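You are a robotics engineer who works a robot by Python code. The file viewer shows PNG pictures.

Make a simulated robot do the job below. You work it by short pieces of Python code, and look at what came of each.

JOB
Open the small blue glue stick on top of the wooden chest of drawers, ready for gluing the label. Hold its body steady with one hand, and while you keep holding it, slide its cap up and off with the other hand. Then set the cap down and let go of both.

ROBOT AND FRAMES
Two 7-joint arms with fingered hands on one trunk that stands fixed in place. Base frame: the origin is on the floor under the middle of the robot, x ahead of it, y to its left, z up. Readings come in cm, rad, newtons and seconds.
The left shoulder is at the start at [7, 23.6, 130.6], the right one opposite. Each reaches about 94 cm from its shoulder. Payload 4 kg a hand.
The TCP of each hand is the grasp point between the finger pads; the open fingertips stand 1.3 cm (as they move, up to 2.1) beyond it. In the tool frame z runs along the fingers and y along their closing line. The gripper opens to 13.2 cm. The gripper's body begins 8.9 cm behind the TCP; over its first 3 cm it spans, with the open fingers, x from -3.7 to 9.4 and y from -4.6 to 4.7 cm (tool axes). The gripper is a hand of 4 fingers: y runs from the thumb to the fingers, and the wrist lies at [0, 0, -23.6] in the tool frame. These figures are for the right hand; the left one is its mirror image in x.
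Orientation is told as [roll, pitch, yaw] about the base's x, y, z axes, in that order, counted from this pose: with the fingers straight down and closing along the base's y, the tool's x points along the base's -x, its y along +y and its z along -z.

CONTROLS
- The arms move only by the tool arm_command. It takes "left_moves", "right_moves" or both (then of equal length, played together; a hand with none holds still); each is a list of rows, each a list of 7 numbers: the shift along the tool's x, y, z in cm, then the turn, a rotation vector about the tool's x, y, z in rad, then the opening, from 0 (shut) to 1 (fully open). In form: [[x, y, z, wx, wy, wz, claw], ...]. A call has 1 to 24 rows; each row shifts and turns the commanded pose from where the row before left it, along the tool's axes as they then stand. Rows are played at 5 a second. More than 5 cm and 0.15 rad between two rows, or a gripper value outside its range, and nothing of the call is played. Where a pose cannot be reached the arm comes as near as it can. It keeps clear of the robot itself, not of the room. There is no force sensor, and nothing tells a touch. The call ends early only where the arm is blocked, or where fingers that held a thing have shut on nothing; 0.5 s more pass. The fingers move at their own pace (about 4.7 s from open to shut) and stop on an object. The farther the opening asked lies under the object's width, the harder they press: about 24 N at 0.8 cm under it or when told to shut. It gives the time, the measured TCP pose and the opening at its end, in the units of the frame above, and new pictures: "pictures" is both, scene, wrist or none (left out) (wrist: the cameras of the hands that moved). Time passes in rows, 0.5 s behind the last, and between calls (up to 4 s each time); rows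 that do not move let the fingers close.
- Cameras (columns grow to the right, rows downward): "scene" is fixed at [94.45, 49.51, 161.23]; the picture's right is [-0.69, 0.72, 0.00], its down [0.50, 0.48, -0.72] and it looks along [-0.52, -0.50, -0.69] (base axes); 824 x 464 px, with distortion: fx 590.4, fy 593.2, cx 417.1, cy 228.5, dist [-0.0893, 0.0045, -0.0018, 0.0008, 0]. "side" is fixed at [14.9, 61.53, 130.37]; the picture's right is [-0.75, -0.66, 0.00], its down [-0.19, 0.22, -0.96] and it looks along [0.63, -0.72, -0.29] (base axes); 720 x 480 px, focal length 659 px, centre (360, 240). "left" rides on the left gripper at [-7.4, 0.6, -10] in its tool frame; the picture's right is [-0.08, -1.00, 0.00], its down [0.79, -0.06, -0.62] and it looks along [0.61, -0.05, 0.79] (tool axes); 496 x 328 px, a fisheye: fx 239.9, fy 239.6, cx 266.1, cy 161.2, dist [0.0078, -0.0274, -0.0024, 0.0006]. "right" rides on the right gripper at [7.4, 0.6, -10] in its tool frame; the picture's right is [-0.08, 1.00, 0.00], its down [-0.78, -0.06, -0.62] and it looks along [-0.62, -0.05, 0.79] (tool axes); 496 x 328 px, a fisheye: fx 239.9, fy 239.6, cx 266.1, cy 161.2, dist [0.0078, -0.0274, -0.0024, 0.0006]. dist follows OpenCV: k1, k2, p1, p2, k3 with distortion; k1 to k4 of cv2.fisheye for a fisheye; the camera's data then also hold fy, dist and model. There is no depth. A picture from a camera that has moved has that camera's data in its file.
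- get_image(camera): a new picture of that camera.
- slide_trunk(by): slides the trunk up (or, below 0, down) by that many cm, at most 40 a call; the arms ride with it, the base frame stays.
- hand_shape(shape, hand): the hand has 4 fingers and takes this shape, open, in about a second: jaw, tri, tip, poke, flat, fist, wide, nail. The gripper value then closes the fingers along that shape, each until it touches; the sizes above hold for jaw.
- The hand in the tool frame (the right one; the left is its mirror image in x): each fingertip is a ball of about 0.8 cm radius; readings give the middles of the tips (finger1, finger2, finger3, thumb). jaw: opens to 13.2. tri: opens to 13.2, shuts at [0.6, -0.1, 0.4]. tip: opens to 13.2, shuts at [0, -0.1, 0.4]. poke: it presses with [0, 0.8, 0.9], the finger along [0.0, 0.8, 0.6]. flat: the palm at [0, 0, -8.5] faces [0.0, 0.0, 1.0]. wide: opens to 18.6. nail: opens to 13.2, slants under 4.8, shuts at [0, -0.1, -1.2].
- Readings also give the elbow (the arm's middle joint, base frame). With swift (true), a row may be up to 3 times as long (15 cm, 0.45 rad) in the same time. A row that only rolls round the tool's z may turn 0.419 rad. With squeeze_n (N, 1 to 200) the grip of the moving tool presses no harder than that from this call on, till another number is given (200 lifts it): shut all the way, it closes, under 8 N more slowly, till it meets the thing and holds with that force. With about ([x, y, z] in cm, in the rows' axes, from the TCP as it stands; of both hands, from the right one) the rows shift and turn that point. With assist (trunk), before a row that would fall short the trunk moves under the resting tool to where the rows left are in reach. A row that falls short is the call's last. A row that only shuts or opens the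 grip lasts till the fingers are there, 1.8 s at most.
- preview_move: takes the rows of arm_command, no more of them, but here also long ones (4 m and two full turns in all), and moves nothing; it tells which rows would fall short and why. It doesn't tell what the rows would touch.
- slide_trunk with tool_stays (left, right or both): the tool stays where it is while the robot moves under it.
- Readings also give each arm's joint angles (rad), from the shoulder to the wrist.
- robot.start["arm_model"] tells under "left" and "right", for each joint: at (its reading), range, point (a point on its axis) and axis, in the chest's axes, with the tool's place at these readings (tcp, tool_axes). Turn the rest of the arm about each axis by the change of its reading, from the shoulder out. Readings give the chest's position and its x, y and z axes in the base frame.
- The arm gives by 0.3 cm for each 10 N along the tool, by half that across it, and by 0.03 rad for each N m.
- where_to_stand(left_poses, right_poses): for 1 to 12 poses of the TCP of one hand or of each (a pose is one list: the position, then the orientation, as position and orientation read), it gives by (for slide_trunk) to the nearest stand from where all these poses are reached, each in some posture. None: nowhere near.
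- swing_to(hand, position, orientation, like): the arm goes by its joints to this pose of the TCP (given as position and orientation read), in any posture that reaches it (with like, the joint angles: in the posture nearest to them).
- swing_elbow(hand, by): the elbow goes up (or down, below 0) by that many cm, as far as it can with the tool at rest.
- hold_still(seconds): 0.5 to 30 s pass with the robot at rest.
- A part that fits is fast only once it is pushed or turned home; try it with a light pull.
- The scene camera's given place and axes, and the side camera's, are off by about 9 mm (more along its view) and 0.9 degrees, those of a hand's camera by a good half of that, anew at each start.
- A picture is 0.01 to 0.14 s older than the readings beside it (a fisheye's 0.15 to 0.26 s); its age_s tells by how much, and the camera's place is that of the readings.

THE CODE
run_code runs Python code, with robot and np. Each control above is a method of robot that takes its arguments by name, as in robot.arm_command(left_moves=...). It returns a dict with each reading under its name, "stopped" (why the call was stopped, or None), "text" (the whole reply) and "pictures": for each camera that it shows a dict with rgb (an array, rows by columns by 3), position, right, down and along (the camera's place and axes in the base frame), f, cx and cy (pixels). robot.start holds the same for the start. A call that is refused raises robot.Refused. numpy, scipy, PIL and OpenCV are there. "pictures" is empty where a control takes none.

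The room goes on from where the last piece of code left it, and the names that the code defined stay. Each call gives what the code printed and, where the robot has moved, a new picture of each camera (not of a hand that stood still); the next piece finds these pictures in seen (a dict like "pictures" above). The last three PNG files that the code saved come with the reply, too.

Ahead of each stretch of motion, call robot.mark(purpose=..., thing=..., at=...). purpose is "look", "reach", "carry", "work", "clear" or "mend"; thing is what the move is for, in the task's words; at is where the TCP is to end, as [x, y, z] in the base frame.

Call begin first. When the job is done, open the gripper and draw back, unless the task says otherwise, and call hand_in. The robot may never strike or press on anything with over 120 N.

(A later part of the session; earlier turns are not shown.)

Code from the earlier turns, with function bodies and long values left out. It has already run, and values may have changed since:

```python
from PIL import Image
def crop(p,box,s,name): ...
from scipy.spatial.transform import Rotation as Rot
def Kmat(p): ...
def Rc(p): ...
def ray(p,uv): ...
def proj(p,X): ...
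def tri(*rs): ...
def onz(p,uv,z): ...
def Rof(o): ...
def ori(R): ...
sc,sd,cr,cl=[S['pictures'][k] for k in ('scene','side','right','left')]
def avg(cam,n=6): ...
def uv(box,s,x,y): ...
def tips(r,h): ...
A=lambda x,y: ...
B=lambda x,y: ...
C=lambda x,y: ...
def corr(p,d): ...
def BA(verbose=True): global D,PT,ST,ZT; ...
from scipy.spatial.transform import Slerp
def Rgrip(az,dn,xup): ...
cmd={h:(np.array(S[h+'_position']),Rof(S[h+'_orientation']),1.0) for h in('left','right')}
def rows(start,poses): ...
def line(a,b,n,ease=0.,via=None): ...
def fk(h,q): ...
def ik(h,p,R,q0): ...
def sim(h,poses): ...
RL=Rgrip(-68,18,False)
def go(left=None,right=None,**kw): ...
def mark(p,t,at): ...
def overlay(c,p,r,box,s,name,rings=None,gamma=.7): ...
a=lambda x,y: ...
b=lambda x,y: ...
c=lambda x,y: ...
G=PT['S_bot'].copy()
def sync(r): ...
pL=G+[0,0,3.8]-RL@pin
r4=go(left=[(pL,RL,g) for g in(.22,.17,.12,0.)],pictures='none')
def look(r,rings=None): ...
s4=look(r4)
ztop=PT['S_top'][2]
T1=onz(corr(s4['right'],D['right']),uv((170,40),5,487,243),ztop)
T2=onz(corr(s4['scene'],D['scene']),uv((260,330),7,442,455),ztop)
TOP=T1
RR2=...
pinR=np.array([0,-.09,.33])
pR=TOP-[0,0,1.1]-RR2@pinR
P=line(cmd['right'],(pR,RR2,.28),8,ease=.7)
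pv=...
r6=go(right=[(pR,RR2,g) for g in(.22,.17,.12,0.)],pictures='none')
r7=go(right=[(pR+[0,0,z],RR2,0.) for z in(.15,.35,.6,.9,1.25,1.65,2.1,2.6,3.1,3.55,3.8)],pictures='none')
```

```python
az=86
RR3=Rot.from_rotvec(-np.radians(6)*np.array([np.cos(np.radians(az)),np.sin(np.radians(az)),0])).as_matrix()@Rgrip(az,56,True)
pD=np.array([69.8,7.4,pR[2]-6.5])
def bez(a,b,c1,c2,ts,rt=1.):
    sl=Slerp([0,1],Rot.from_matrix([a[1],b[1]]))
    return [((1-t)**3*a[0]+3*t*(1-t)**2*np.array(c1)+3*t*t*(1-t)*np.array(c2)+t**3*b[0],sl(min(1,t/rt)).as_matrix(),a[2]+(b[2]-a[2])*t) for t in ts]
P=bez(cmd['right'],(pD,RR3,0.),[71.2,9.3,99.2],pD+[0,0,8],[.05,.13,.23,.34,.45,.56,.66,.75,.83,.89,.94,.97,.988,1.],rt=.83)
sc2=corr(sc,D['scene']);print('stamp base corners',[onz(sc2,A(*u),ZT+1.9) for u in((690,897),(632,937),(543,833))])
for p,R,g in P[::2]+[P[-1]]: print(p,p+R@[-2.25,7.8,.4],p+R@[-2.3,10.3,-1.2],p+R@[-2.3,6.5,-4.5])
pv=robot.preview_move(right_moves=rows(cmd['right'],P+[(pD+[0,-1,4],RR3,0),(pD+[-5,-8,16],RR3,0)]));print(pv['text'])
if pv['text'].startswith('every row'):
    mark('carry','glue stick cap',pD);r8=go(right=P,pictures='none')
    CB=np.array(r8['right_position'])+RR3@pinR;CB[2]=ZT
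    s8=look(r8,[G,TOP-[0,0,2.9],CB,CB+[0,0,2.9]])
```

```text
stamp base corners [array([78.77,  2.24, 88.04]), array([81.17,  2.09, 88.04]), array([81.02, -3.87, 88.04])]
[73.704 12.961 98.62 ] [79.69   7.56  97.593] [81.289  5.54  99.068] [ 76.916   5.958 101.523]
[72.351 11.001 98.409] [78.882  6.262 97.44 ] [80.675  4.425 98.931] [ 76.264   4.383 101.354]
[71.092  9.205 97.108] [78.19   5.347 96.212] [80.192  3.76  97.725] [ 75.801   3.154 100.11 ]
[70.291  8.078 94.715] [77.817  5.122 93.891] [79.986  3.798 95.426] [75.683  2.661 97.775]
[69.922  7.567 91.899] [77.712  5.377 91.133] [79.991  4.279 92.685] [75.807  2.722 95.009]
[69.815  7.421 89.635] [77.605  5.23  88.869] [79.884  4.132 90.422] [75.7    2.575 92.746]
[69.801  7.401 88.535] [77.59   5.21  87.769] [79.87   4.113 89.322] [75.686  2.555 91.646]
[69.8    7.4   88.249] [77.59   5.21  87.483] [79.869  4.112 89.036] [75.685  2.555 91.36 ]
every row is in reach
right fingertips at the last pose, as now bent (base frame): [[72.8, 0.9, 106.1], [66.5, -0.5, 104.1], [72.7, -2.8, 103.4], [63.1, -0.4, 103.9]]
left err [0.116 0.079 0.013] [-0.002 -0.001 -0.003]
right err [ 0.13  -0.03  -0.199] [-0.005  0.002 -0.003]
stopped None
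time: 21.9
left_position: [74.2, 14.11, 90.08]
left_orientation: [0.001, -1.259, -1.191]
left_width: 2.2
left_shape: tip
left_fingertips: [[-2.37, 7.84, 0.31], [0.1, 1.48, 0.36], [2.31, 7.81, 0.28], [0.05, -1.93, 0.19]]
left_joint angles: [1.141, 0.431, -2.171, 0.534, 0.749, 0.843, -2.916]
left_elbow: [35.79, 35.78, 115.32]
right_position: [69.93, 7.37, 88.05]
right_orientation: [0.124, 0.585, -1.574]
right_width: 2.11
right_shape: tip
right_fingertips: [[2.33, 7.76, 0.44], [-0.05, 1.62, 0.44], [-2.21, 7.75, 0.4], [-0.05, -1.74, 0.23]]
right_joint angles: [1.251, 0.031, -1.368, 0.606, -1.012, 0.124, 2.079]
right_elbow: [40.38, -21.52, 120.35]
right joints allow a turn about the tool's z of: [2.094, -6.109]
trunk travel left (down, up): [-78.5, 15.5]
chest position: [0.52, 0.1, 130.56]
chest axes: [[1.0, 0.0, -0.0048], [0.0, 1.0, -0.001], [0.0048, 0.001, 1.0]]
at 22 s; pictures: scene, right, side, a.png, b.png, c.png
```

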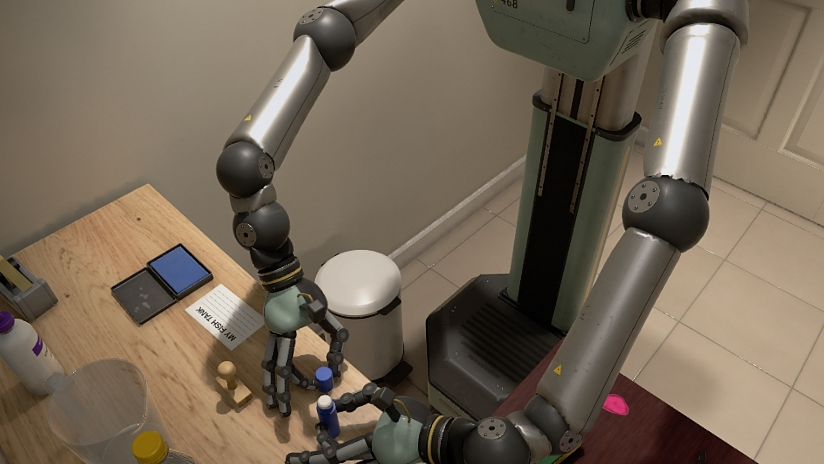

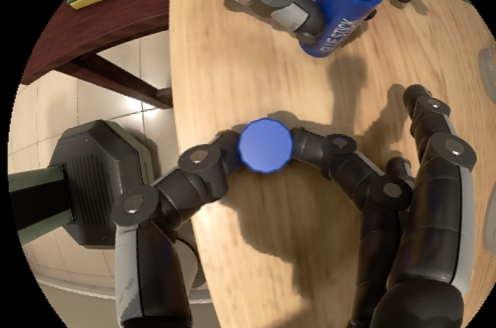

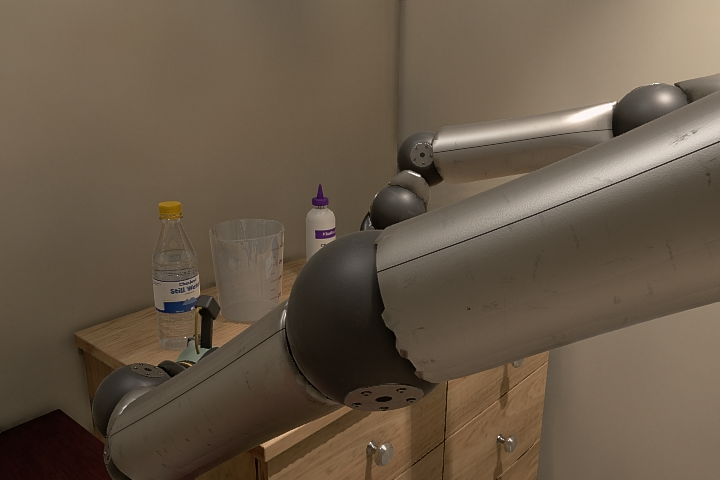

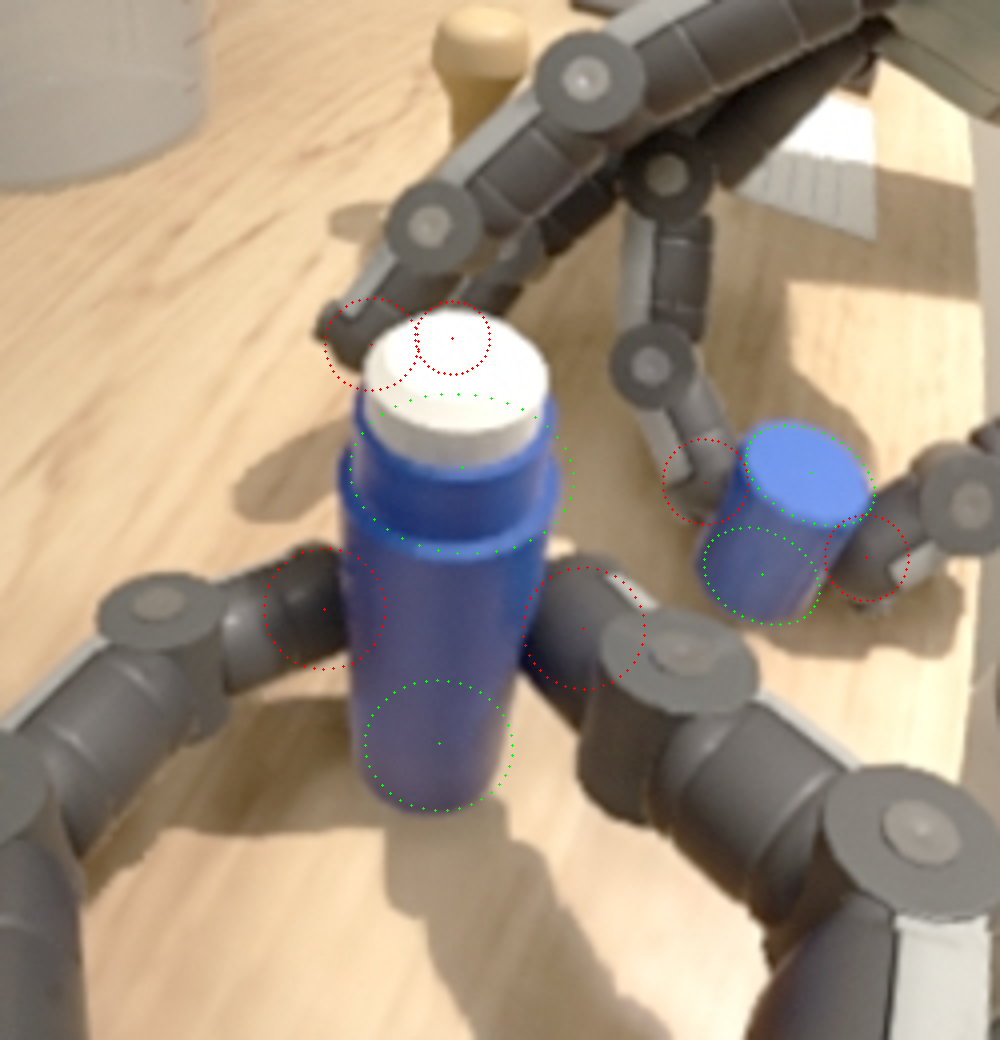

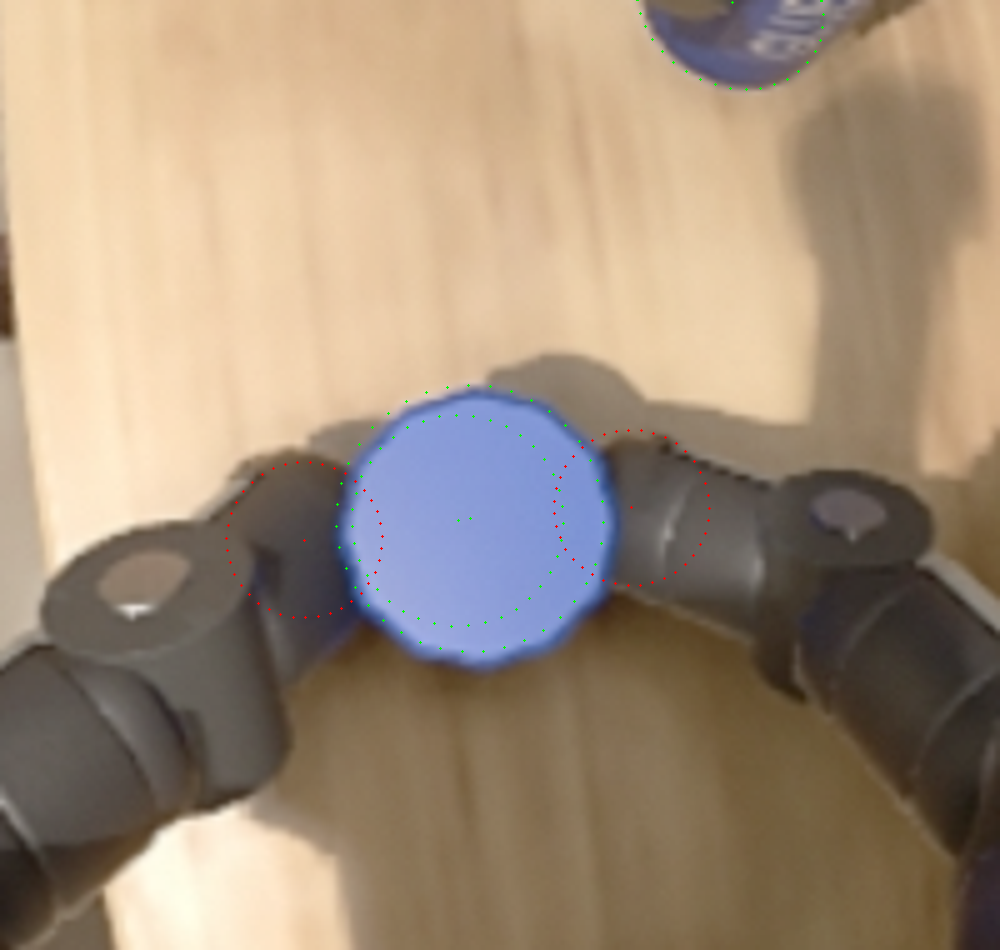

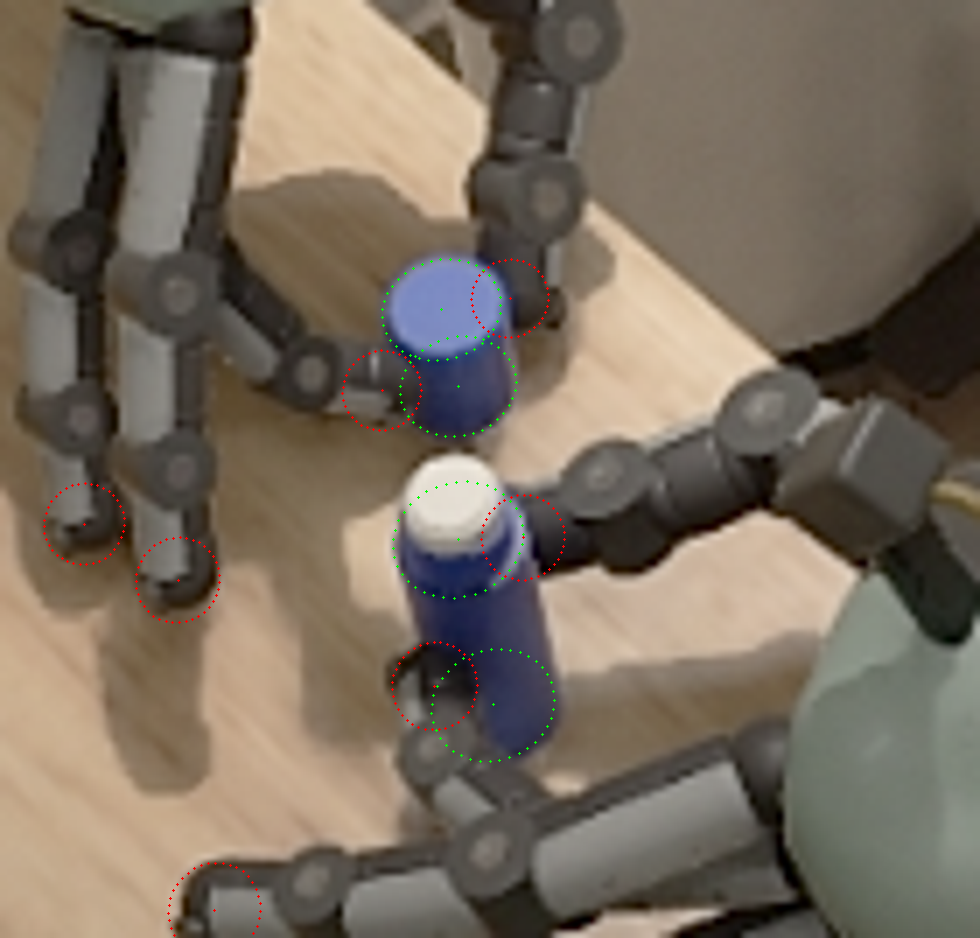

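```python
mark('clear','glue stick cap and body',pD)
r9=go(left=[(pL,RL,g) for g in(0,0,.14,.19,.26,.38)],right=[(pD,RR3,g) for g in(.14,.19,.26,.33,.38,.38)],pictures='none')
s9=look(r9,[G,TOP-[0,0,2.9],CB,CB+[0,0,2.9]])
eL=(pL-13*RL[:,2]+[0,0,3],RL,1.);eR=(pD+[-5,-7,17],RR3,1.)
gs=[.38,.38,.38,.42,.5,.58,.66,.74,.82,.9,1.,1.]
QL=[(p,R,g) for (p,R,_),g in zip(line(cmd['left'],eL,12,ease=.8,via=pL-7*RL[:,2]),gs)]
QR=[(p,R,g) for (p,R,_),g in zip(line(cmd['right'],eR,12,ease=.8,via=pD+[0,0,11]),gs)]
print(robot.preview_move(left_moves=rows(cmd['left'],QL),right_moves=rows(cmd['right'],QR))['text'])
```

```text
left err [0.106 0.069 0.023] [-0.002 -0.001 -0.003]
right err [ 0.03   0.07  -0.099] [-0.005  0.002 -0.001]
stopped None
time: 25.4
left_position: [74.19, 14.1, 90.09]
left_orientation: [0.001, -1.259, -1.191]
left_width: 5.02
left_shape: tip
left_fingertips: [[-2.26, 10.14, -1.04], [0.01, 3.3, 0.45], [2.33, 10.19, -1.11], [-0.07, -3.39, 0.33]]
left_joint angles: [1.14, 0.431, -2.171, 0.532, 0.749, 0.843, -2.916]
left_elbow: [35.79, 35.78, 115.32]
right_position: [69.83, 7.47, 88.15]
right_orientation: [0.124, 0.585, -1.572]
right_width: 5.09
right_shape: tip
right_fingertips: [[2.33, 10.14, -1.24], [0.03, 3.28, 0.51], [-2.25, 10.19, -1.17], [0.08, -3.38, 0.27]]
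right_joint angles: [1.251, 0.031, -1.368, 0.607, -1.012, 0.122, 2.079]
right_elbow: [40.24, -21.36, 120.22]
left joints allow a turn about the tool's z of: [0.175, -6.283]
right joints allow a turn about the tool's z of: [2.094, -6.109]
trunk travel left (down, up): [-78.5, 15.5]
chest position: [0.52, 0.1, 130.56]
chest axes: [[1.0, 0.0, -0.0047], [0.0, 1.0, -0.001], [0.0047, 0.001, 1.0]]
every row is in reach
left fingertips at the last pose, as now bent (base frame): [[78.8, 29.8, 99.7], [72.7, 26.4, 97.0], [78.3, 31.1, 95.3], [66.5, 24.0, 97.1]]
right fingertips at the last pose, as now bent (base frame): [[74.8, 0.9, 108.6], [68.2, 0.4, 105.2], [74.9, -2.9, 106.0], [61.5, 0.8, 104.6]]
at 25 s; pictures: scene, right, left, side, a.png, b.png, c.png
```

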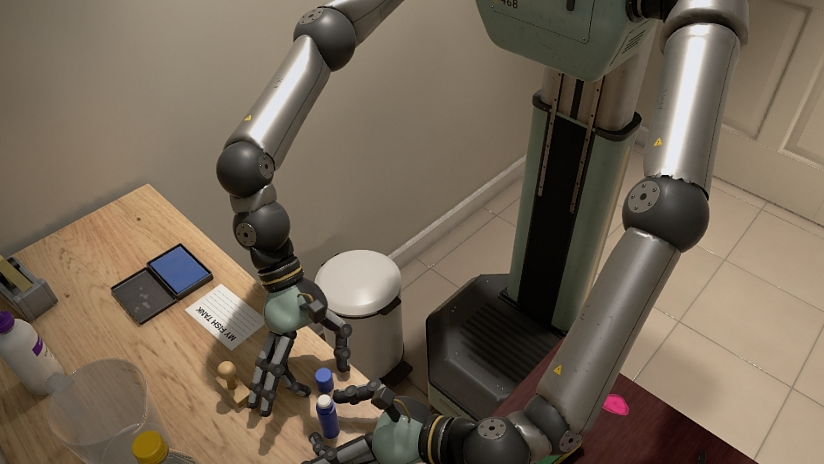

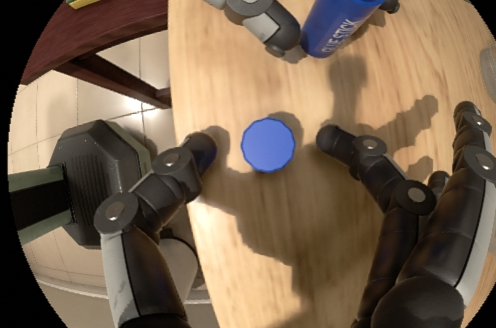

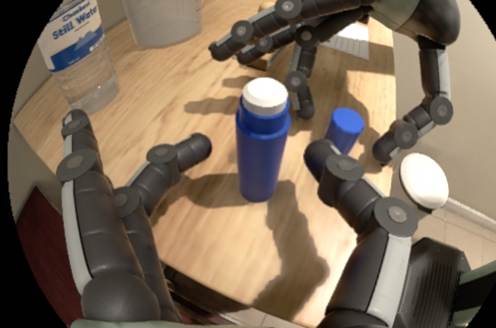

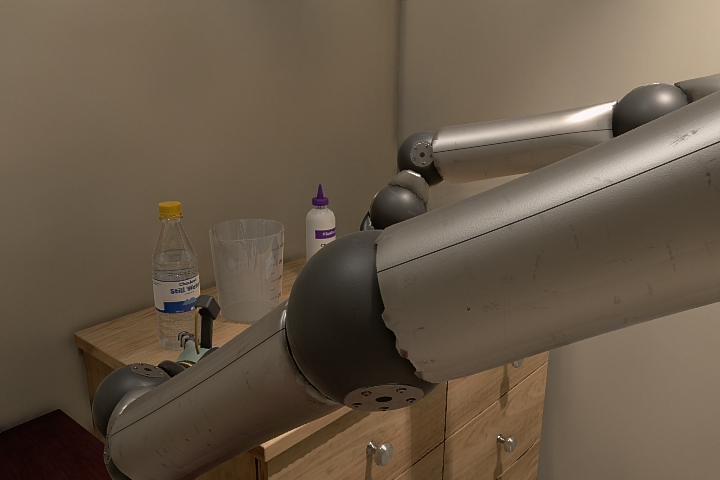

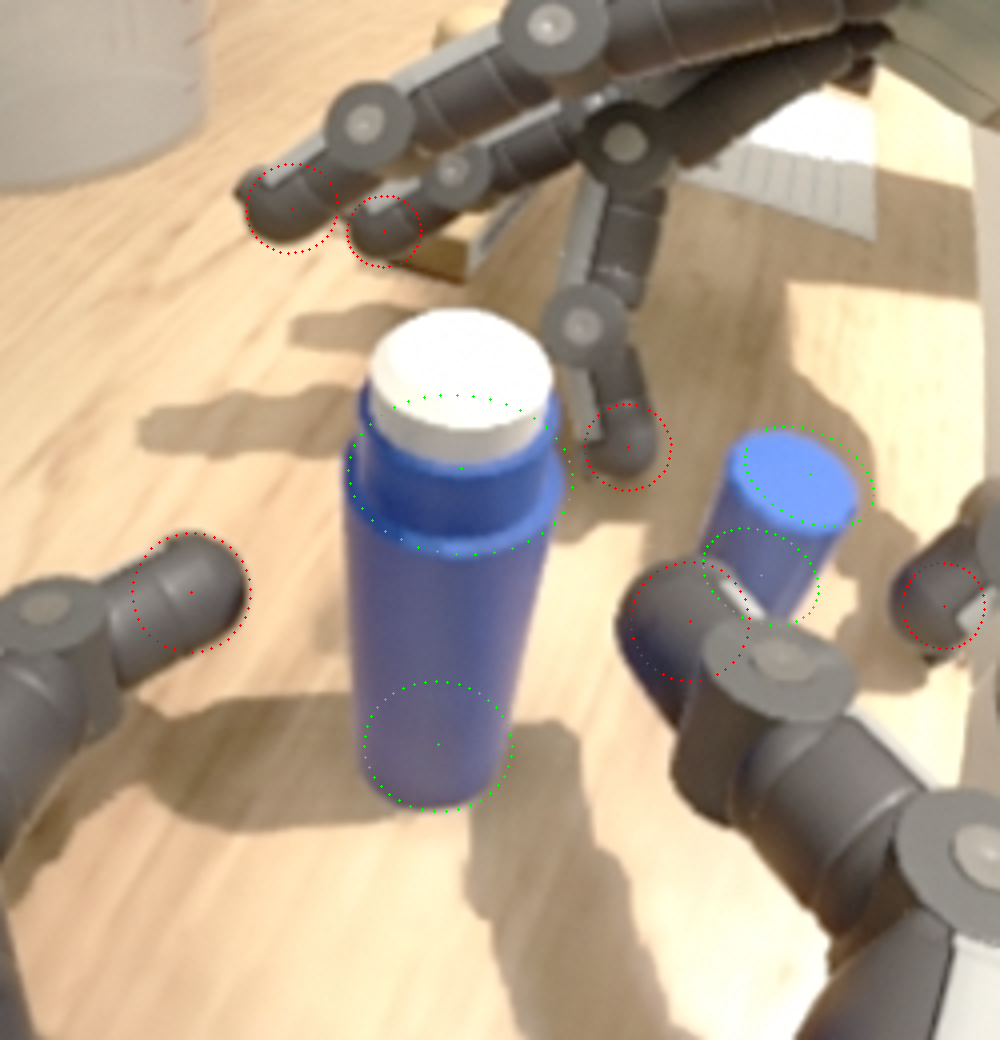

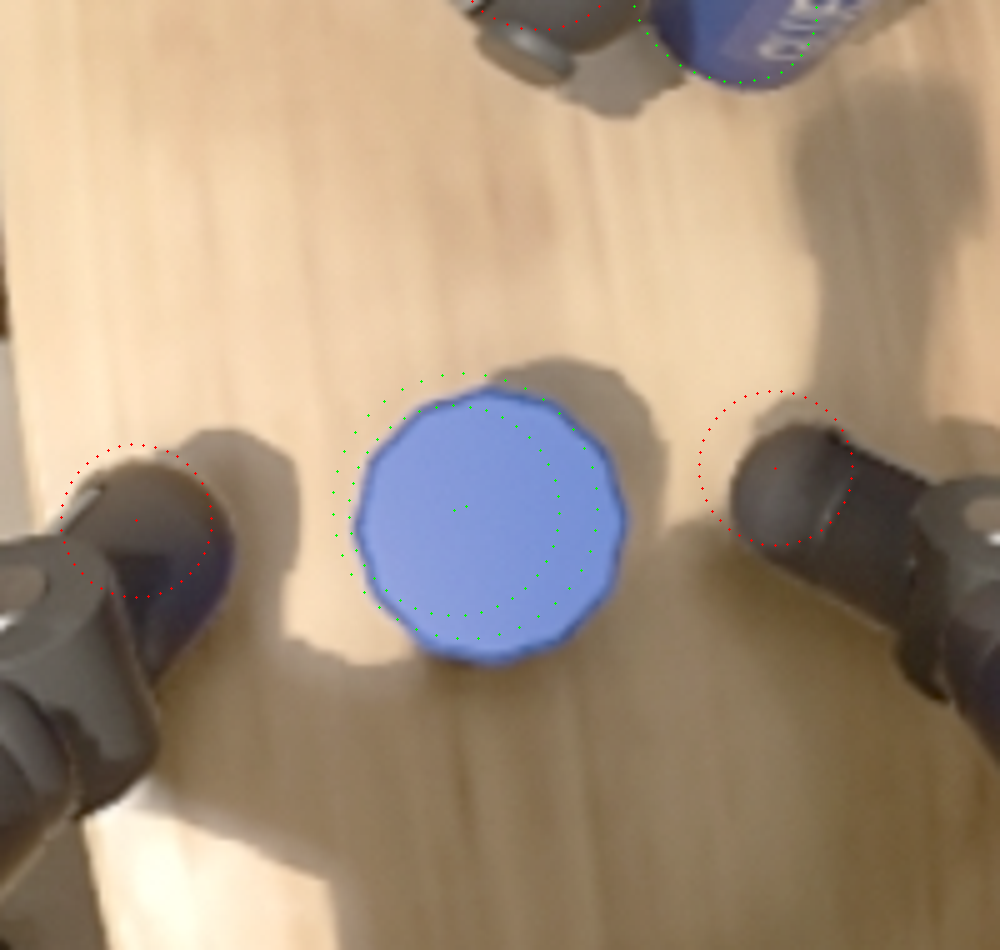

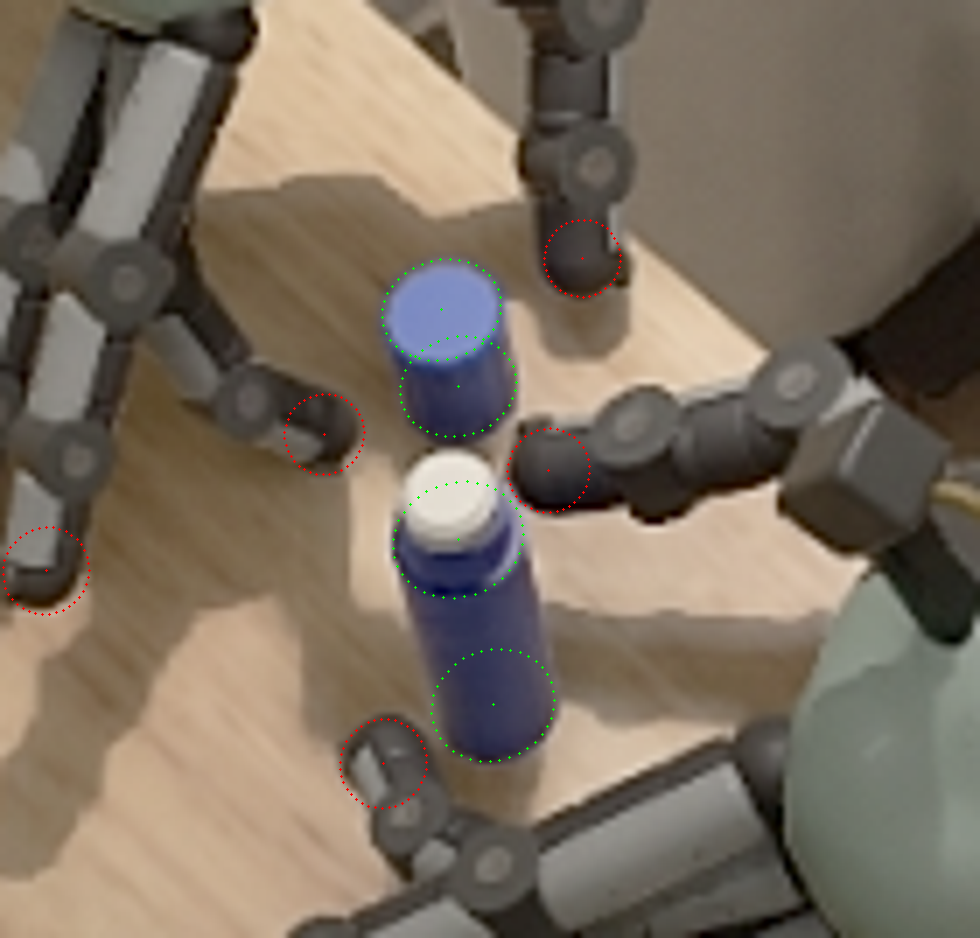

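```python
mark('clear','glue stick cap and body',eR[0])
r10=go(QL,QR,pictures='none')
p=robot.get_image(camera='scene')['pictures']['scene']
im=np.hstack([sc['rgb'][170:464,0:430],p['rgb'][170:464,0:430]]);Image.fromarray(im).resize((1720,588),Image.BICUBIC).save('cmp.png')
```

```text
left err [0.018 0.115 0.026] [-0.002 -0.001 -0.005]
right err [ 0.13  -0.09  -0.089] [-0.005  0.002 -0.001]
stopped None
time: 28.8
left_position: [69.47, 25.61, 97.11]
left_orientation: [0.001, -1.259, -1.193]
left_width: 13.2
left_shape: tip
left_fingertips: [[-2.26, 10.28, -1.26], [0.02, 7.4, 0.56], [2.37, 10.29, -1.31], [-0.03, -7.52, 0.47]]
left_joint angles: [1.405, 0.757, -2.421, 0.922, 0.88, 0.815, -2.875]
left_elbow: [32.82, 45.9, 123.98]
right_position: [64.93, 0.31, 105.16]
right_orientation: [0.124, 0.585, -1.572]
right_width: 13.21
right_shape: tip
right_fingertips: [[2.33, 10.14, -1.24], [-0.01, 7.38, 0.49], [-2.25, 10.19, -1.17], [0.01, -7.63, 0.3]]
right_joint angles: [1.415, 0.435, -1.251, 1.335, -1.248, 0.077, 2.473]
right_elbow: [39.51, -35.57, 126.35]
left joints allow a turn about the tool's z of: [0.349, -6.283]
right joints allow a turn about the tool's z of: [0.524, -6.109]
trunk travel left (down, up): [-78.5, 15.5]
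chest position: [0.47, 0.1, 130.55]
chest axes: [[1.0, 0.0, -0.0044], [0.0, 1.0, -0.001], [0.0044, 0.001, 1.0]]
at 29 s; pictures: scene, right, left, side, cmp.png
```

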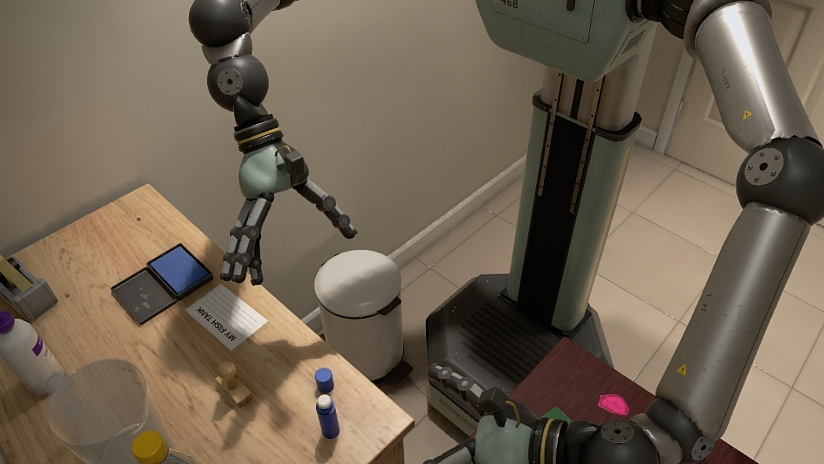

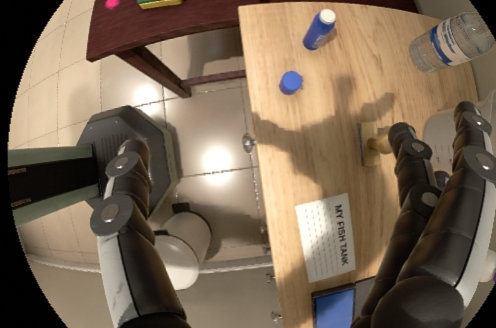

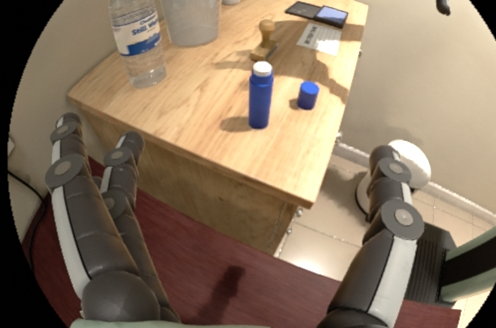

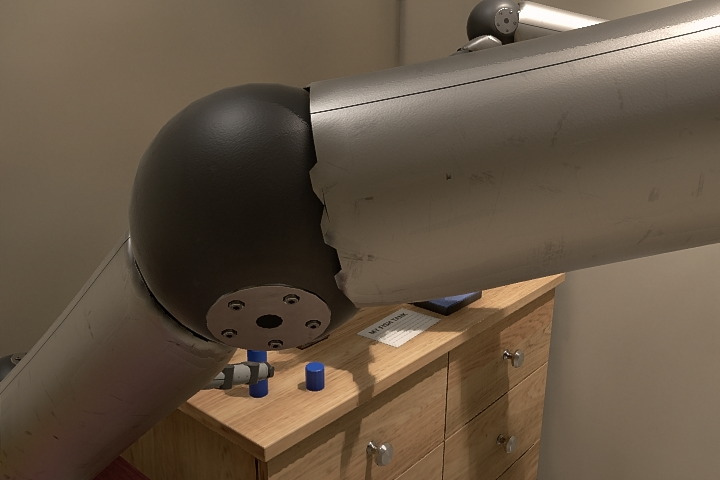

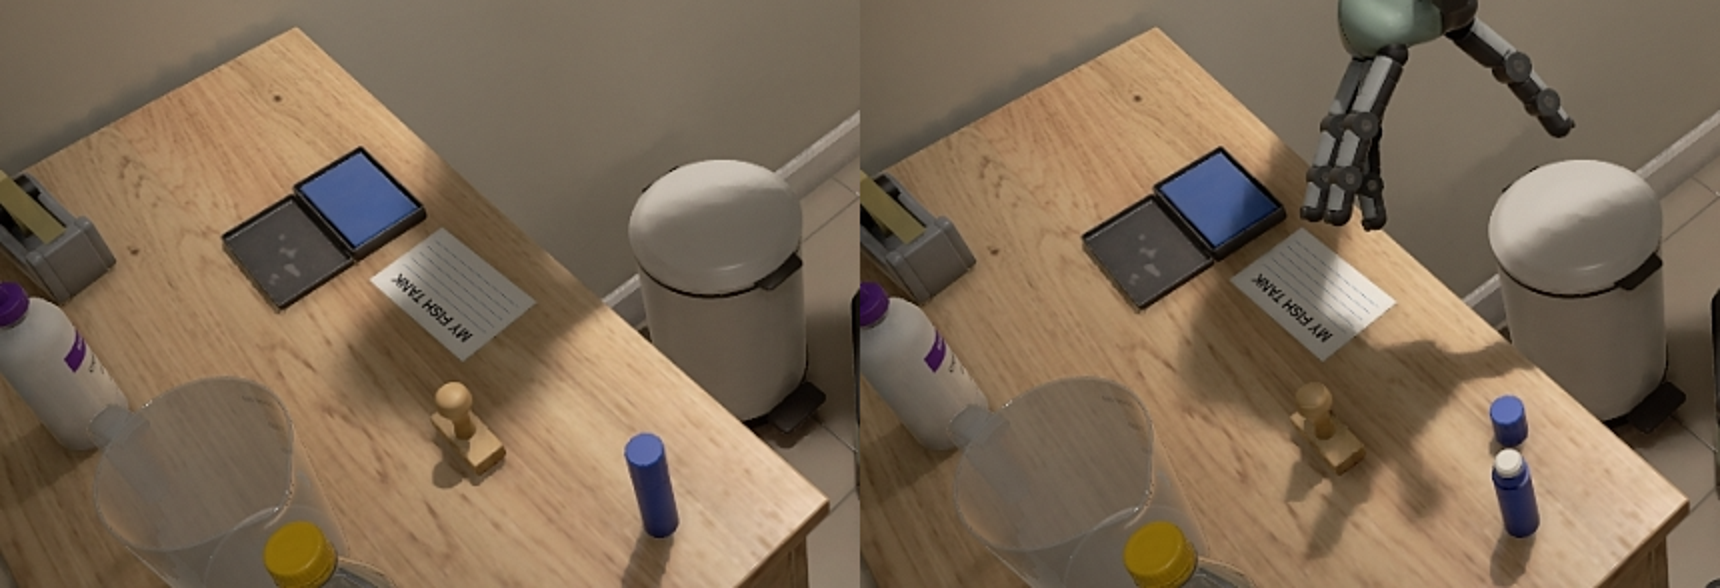

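Request:
hand_in()

```text
Handed in.
```

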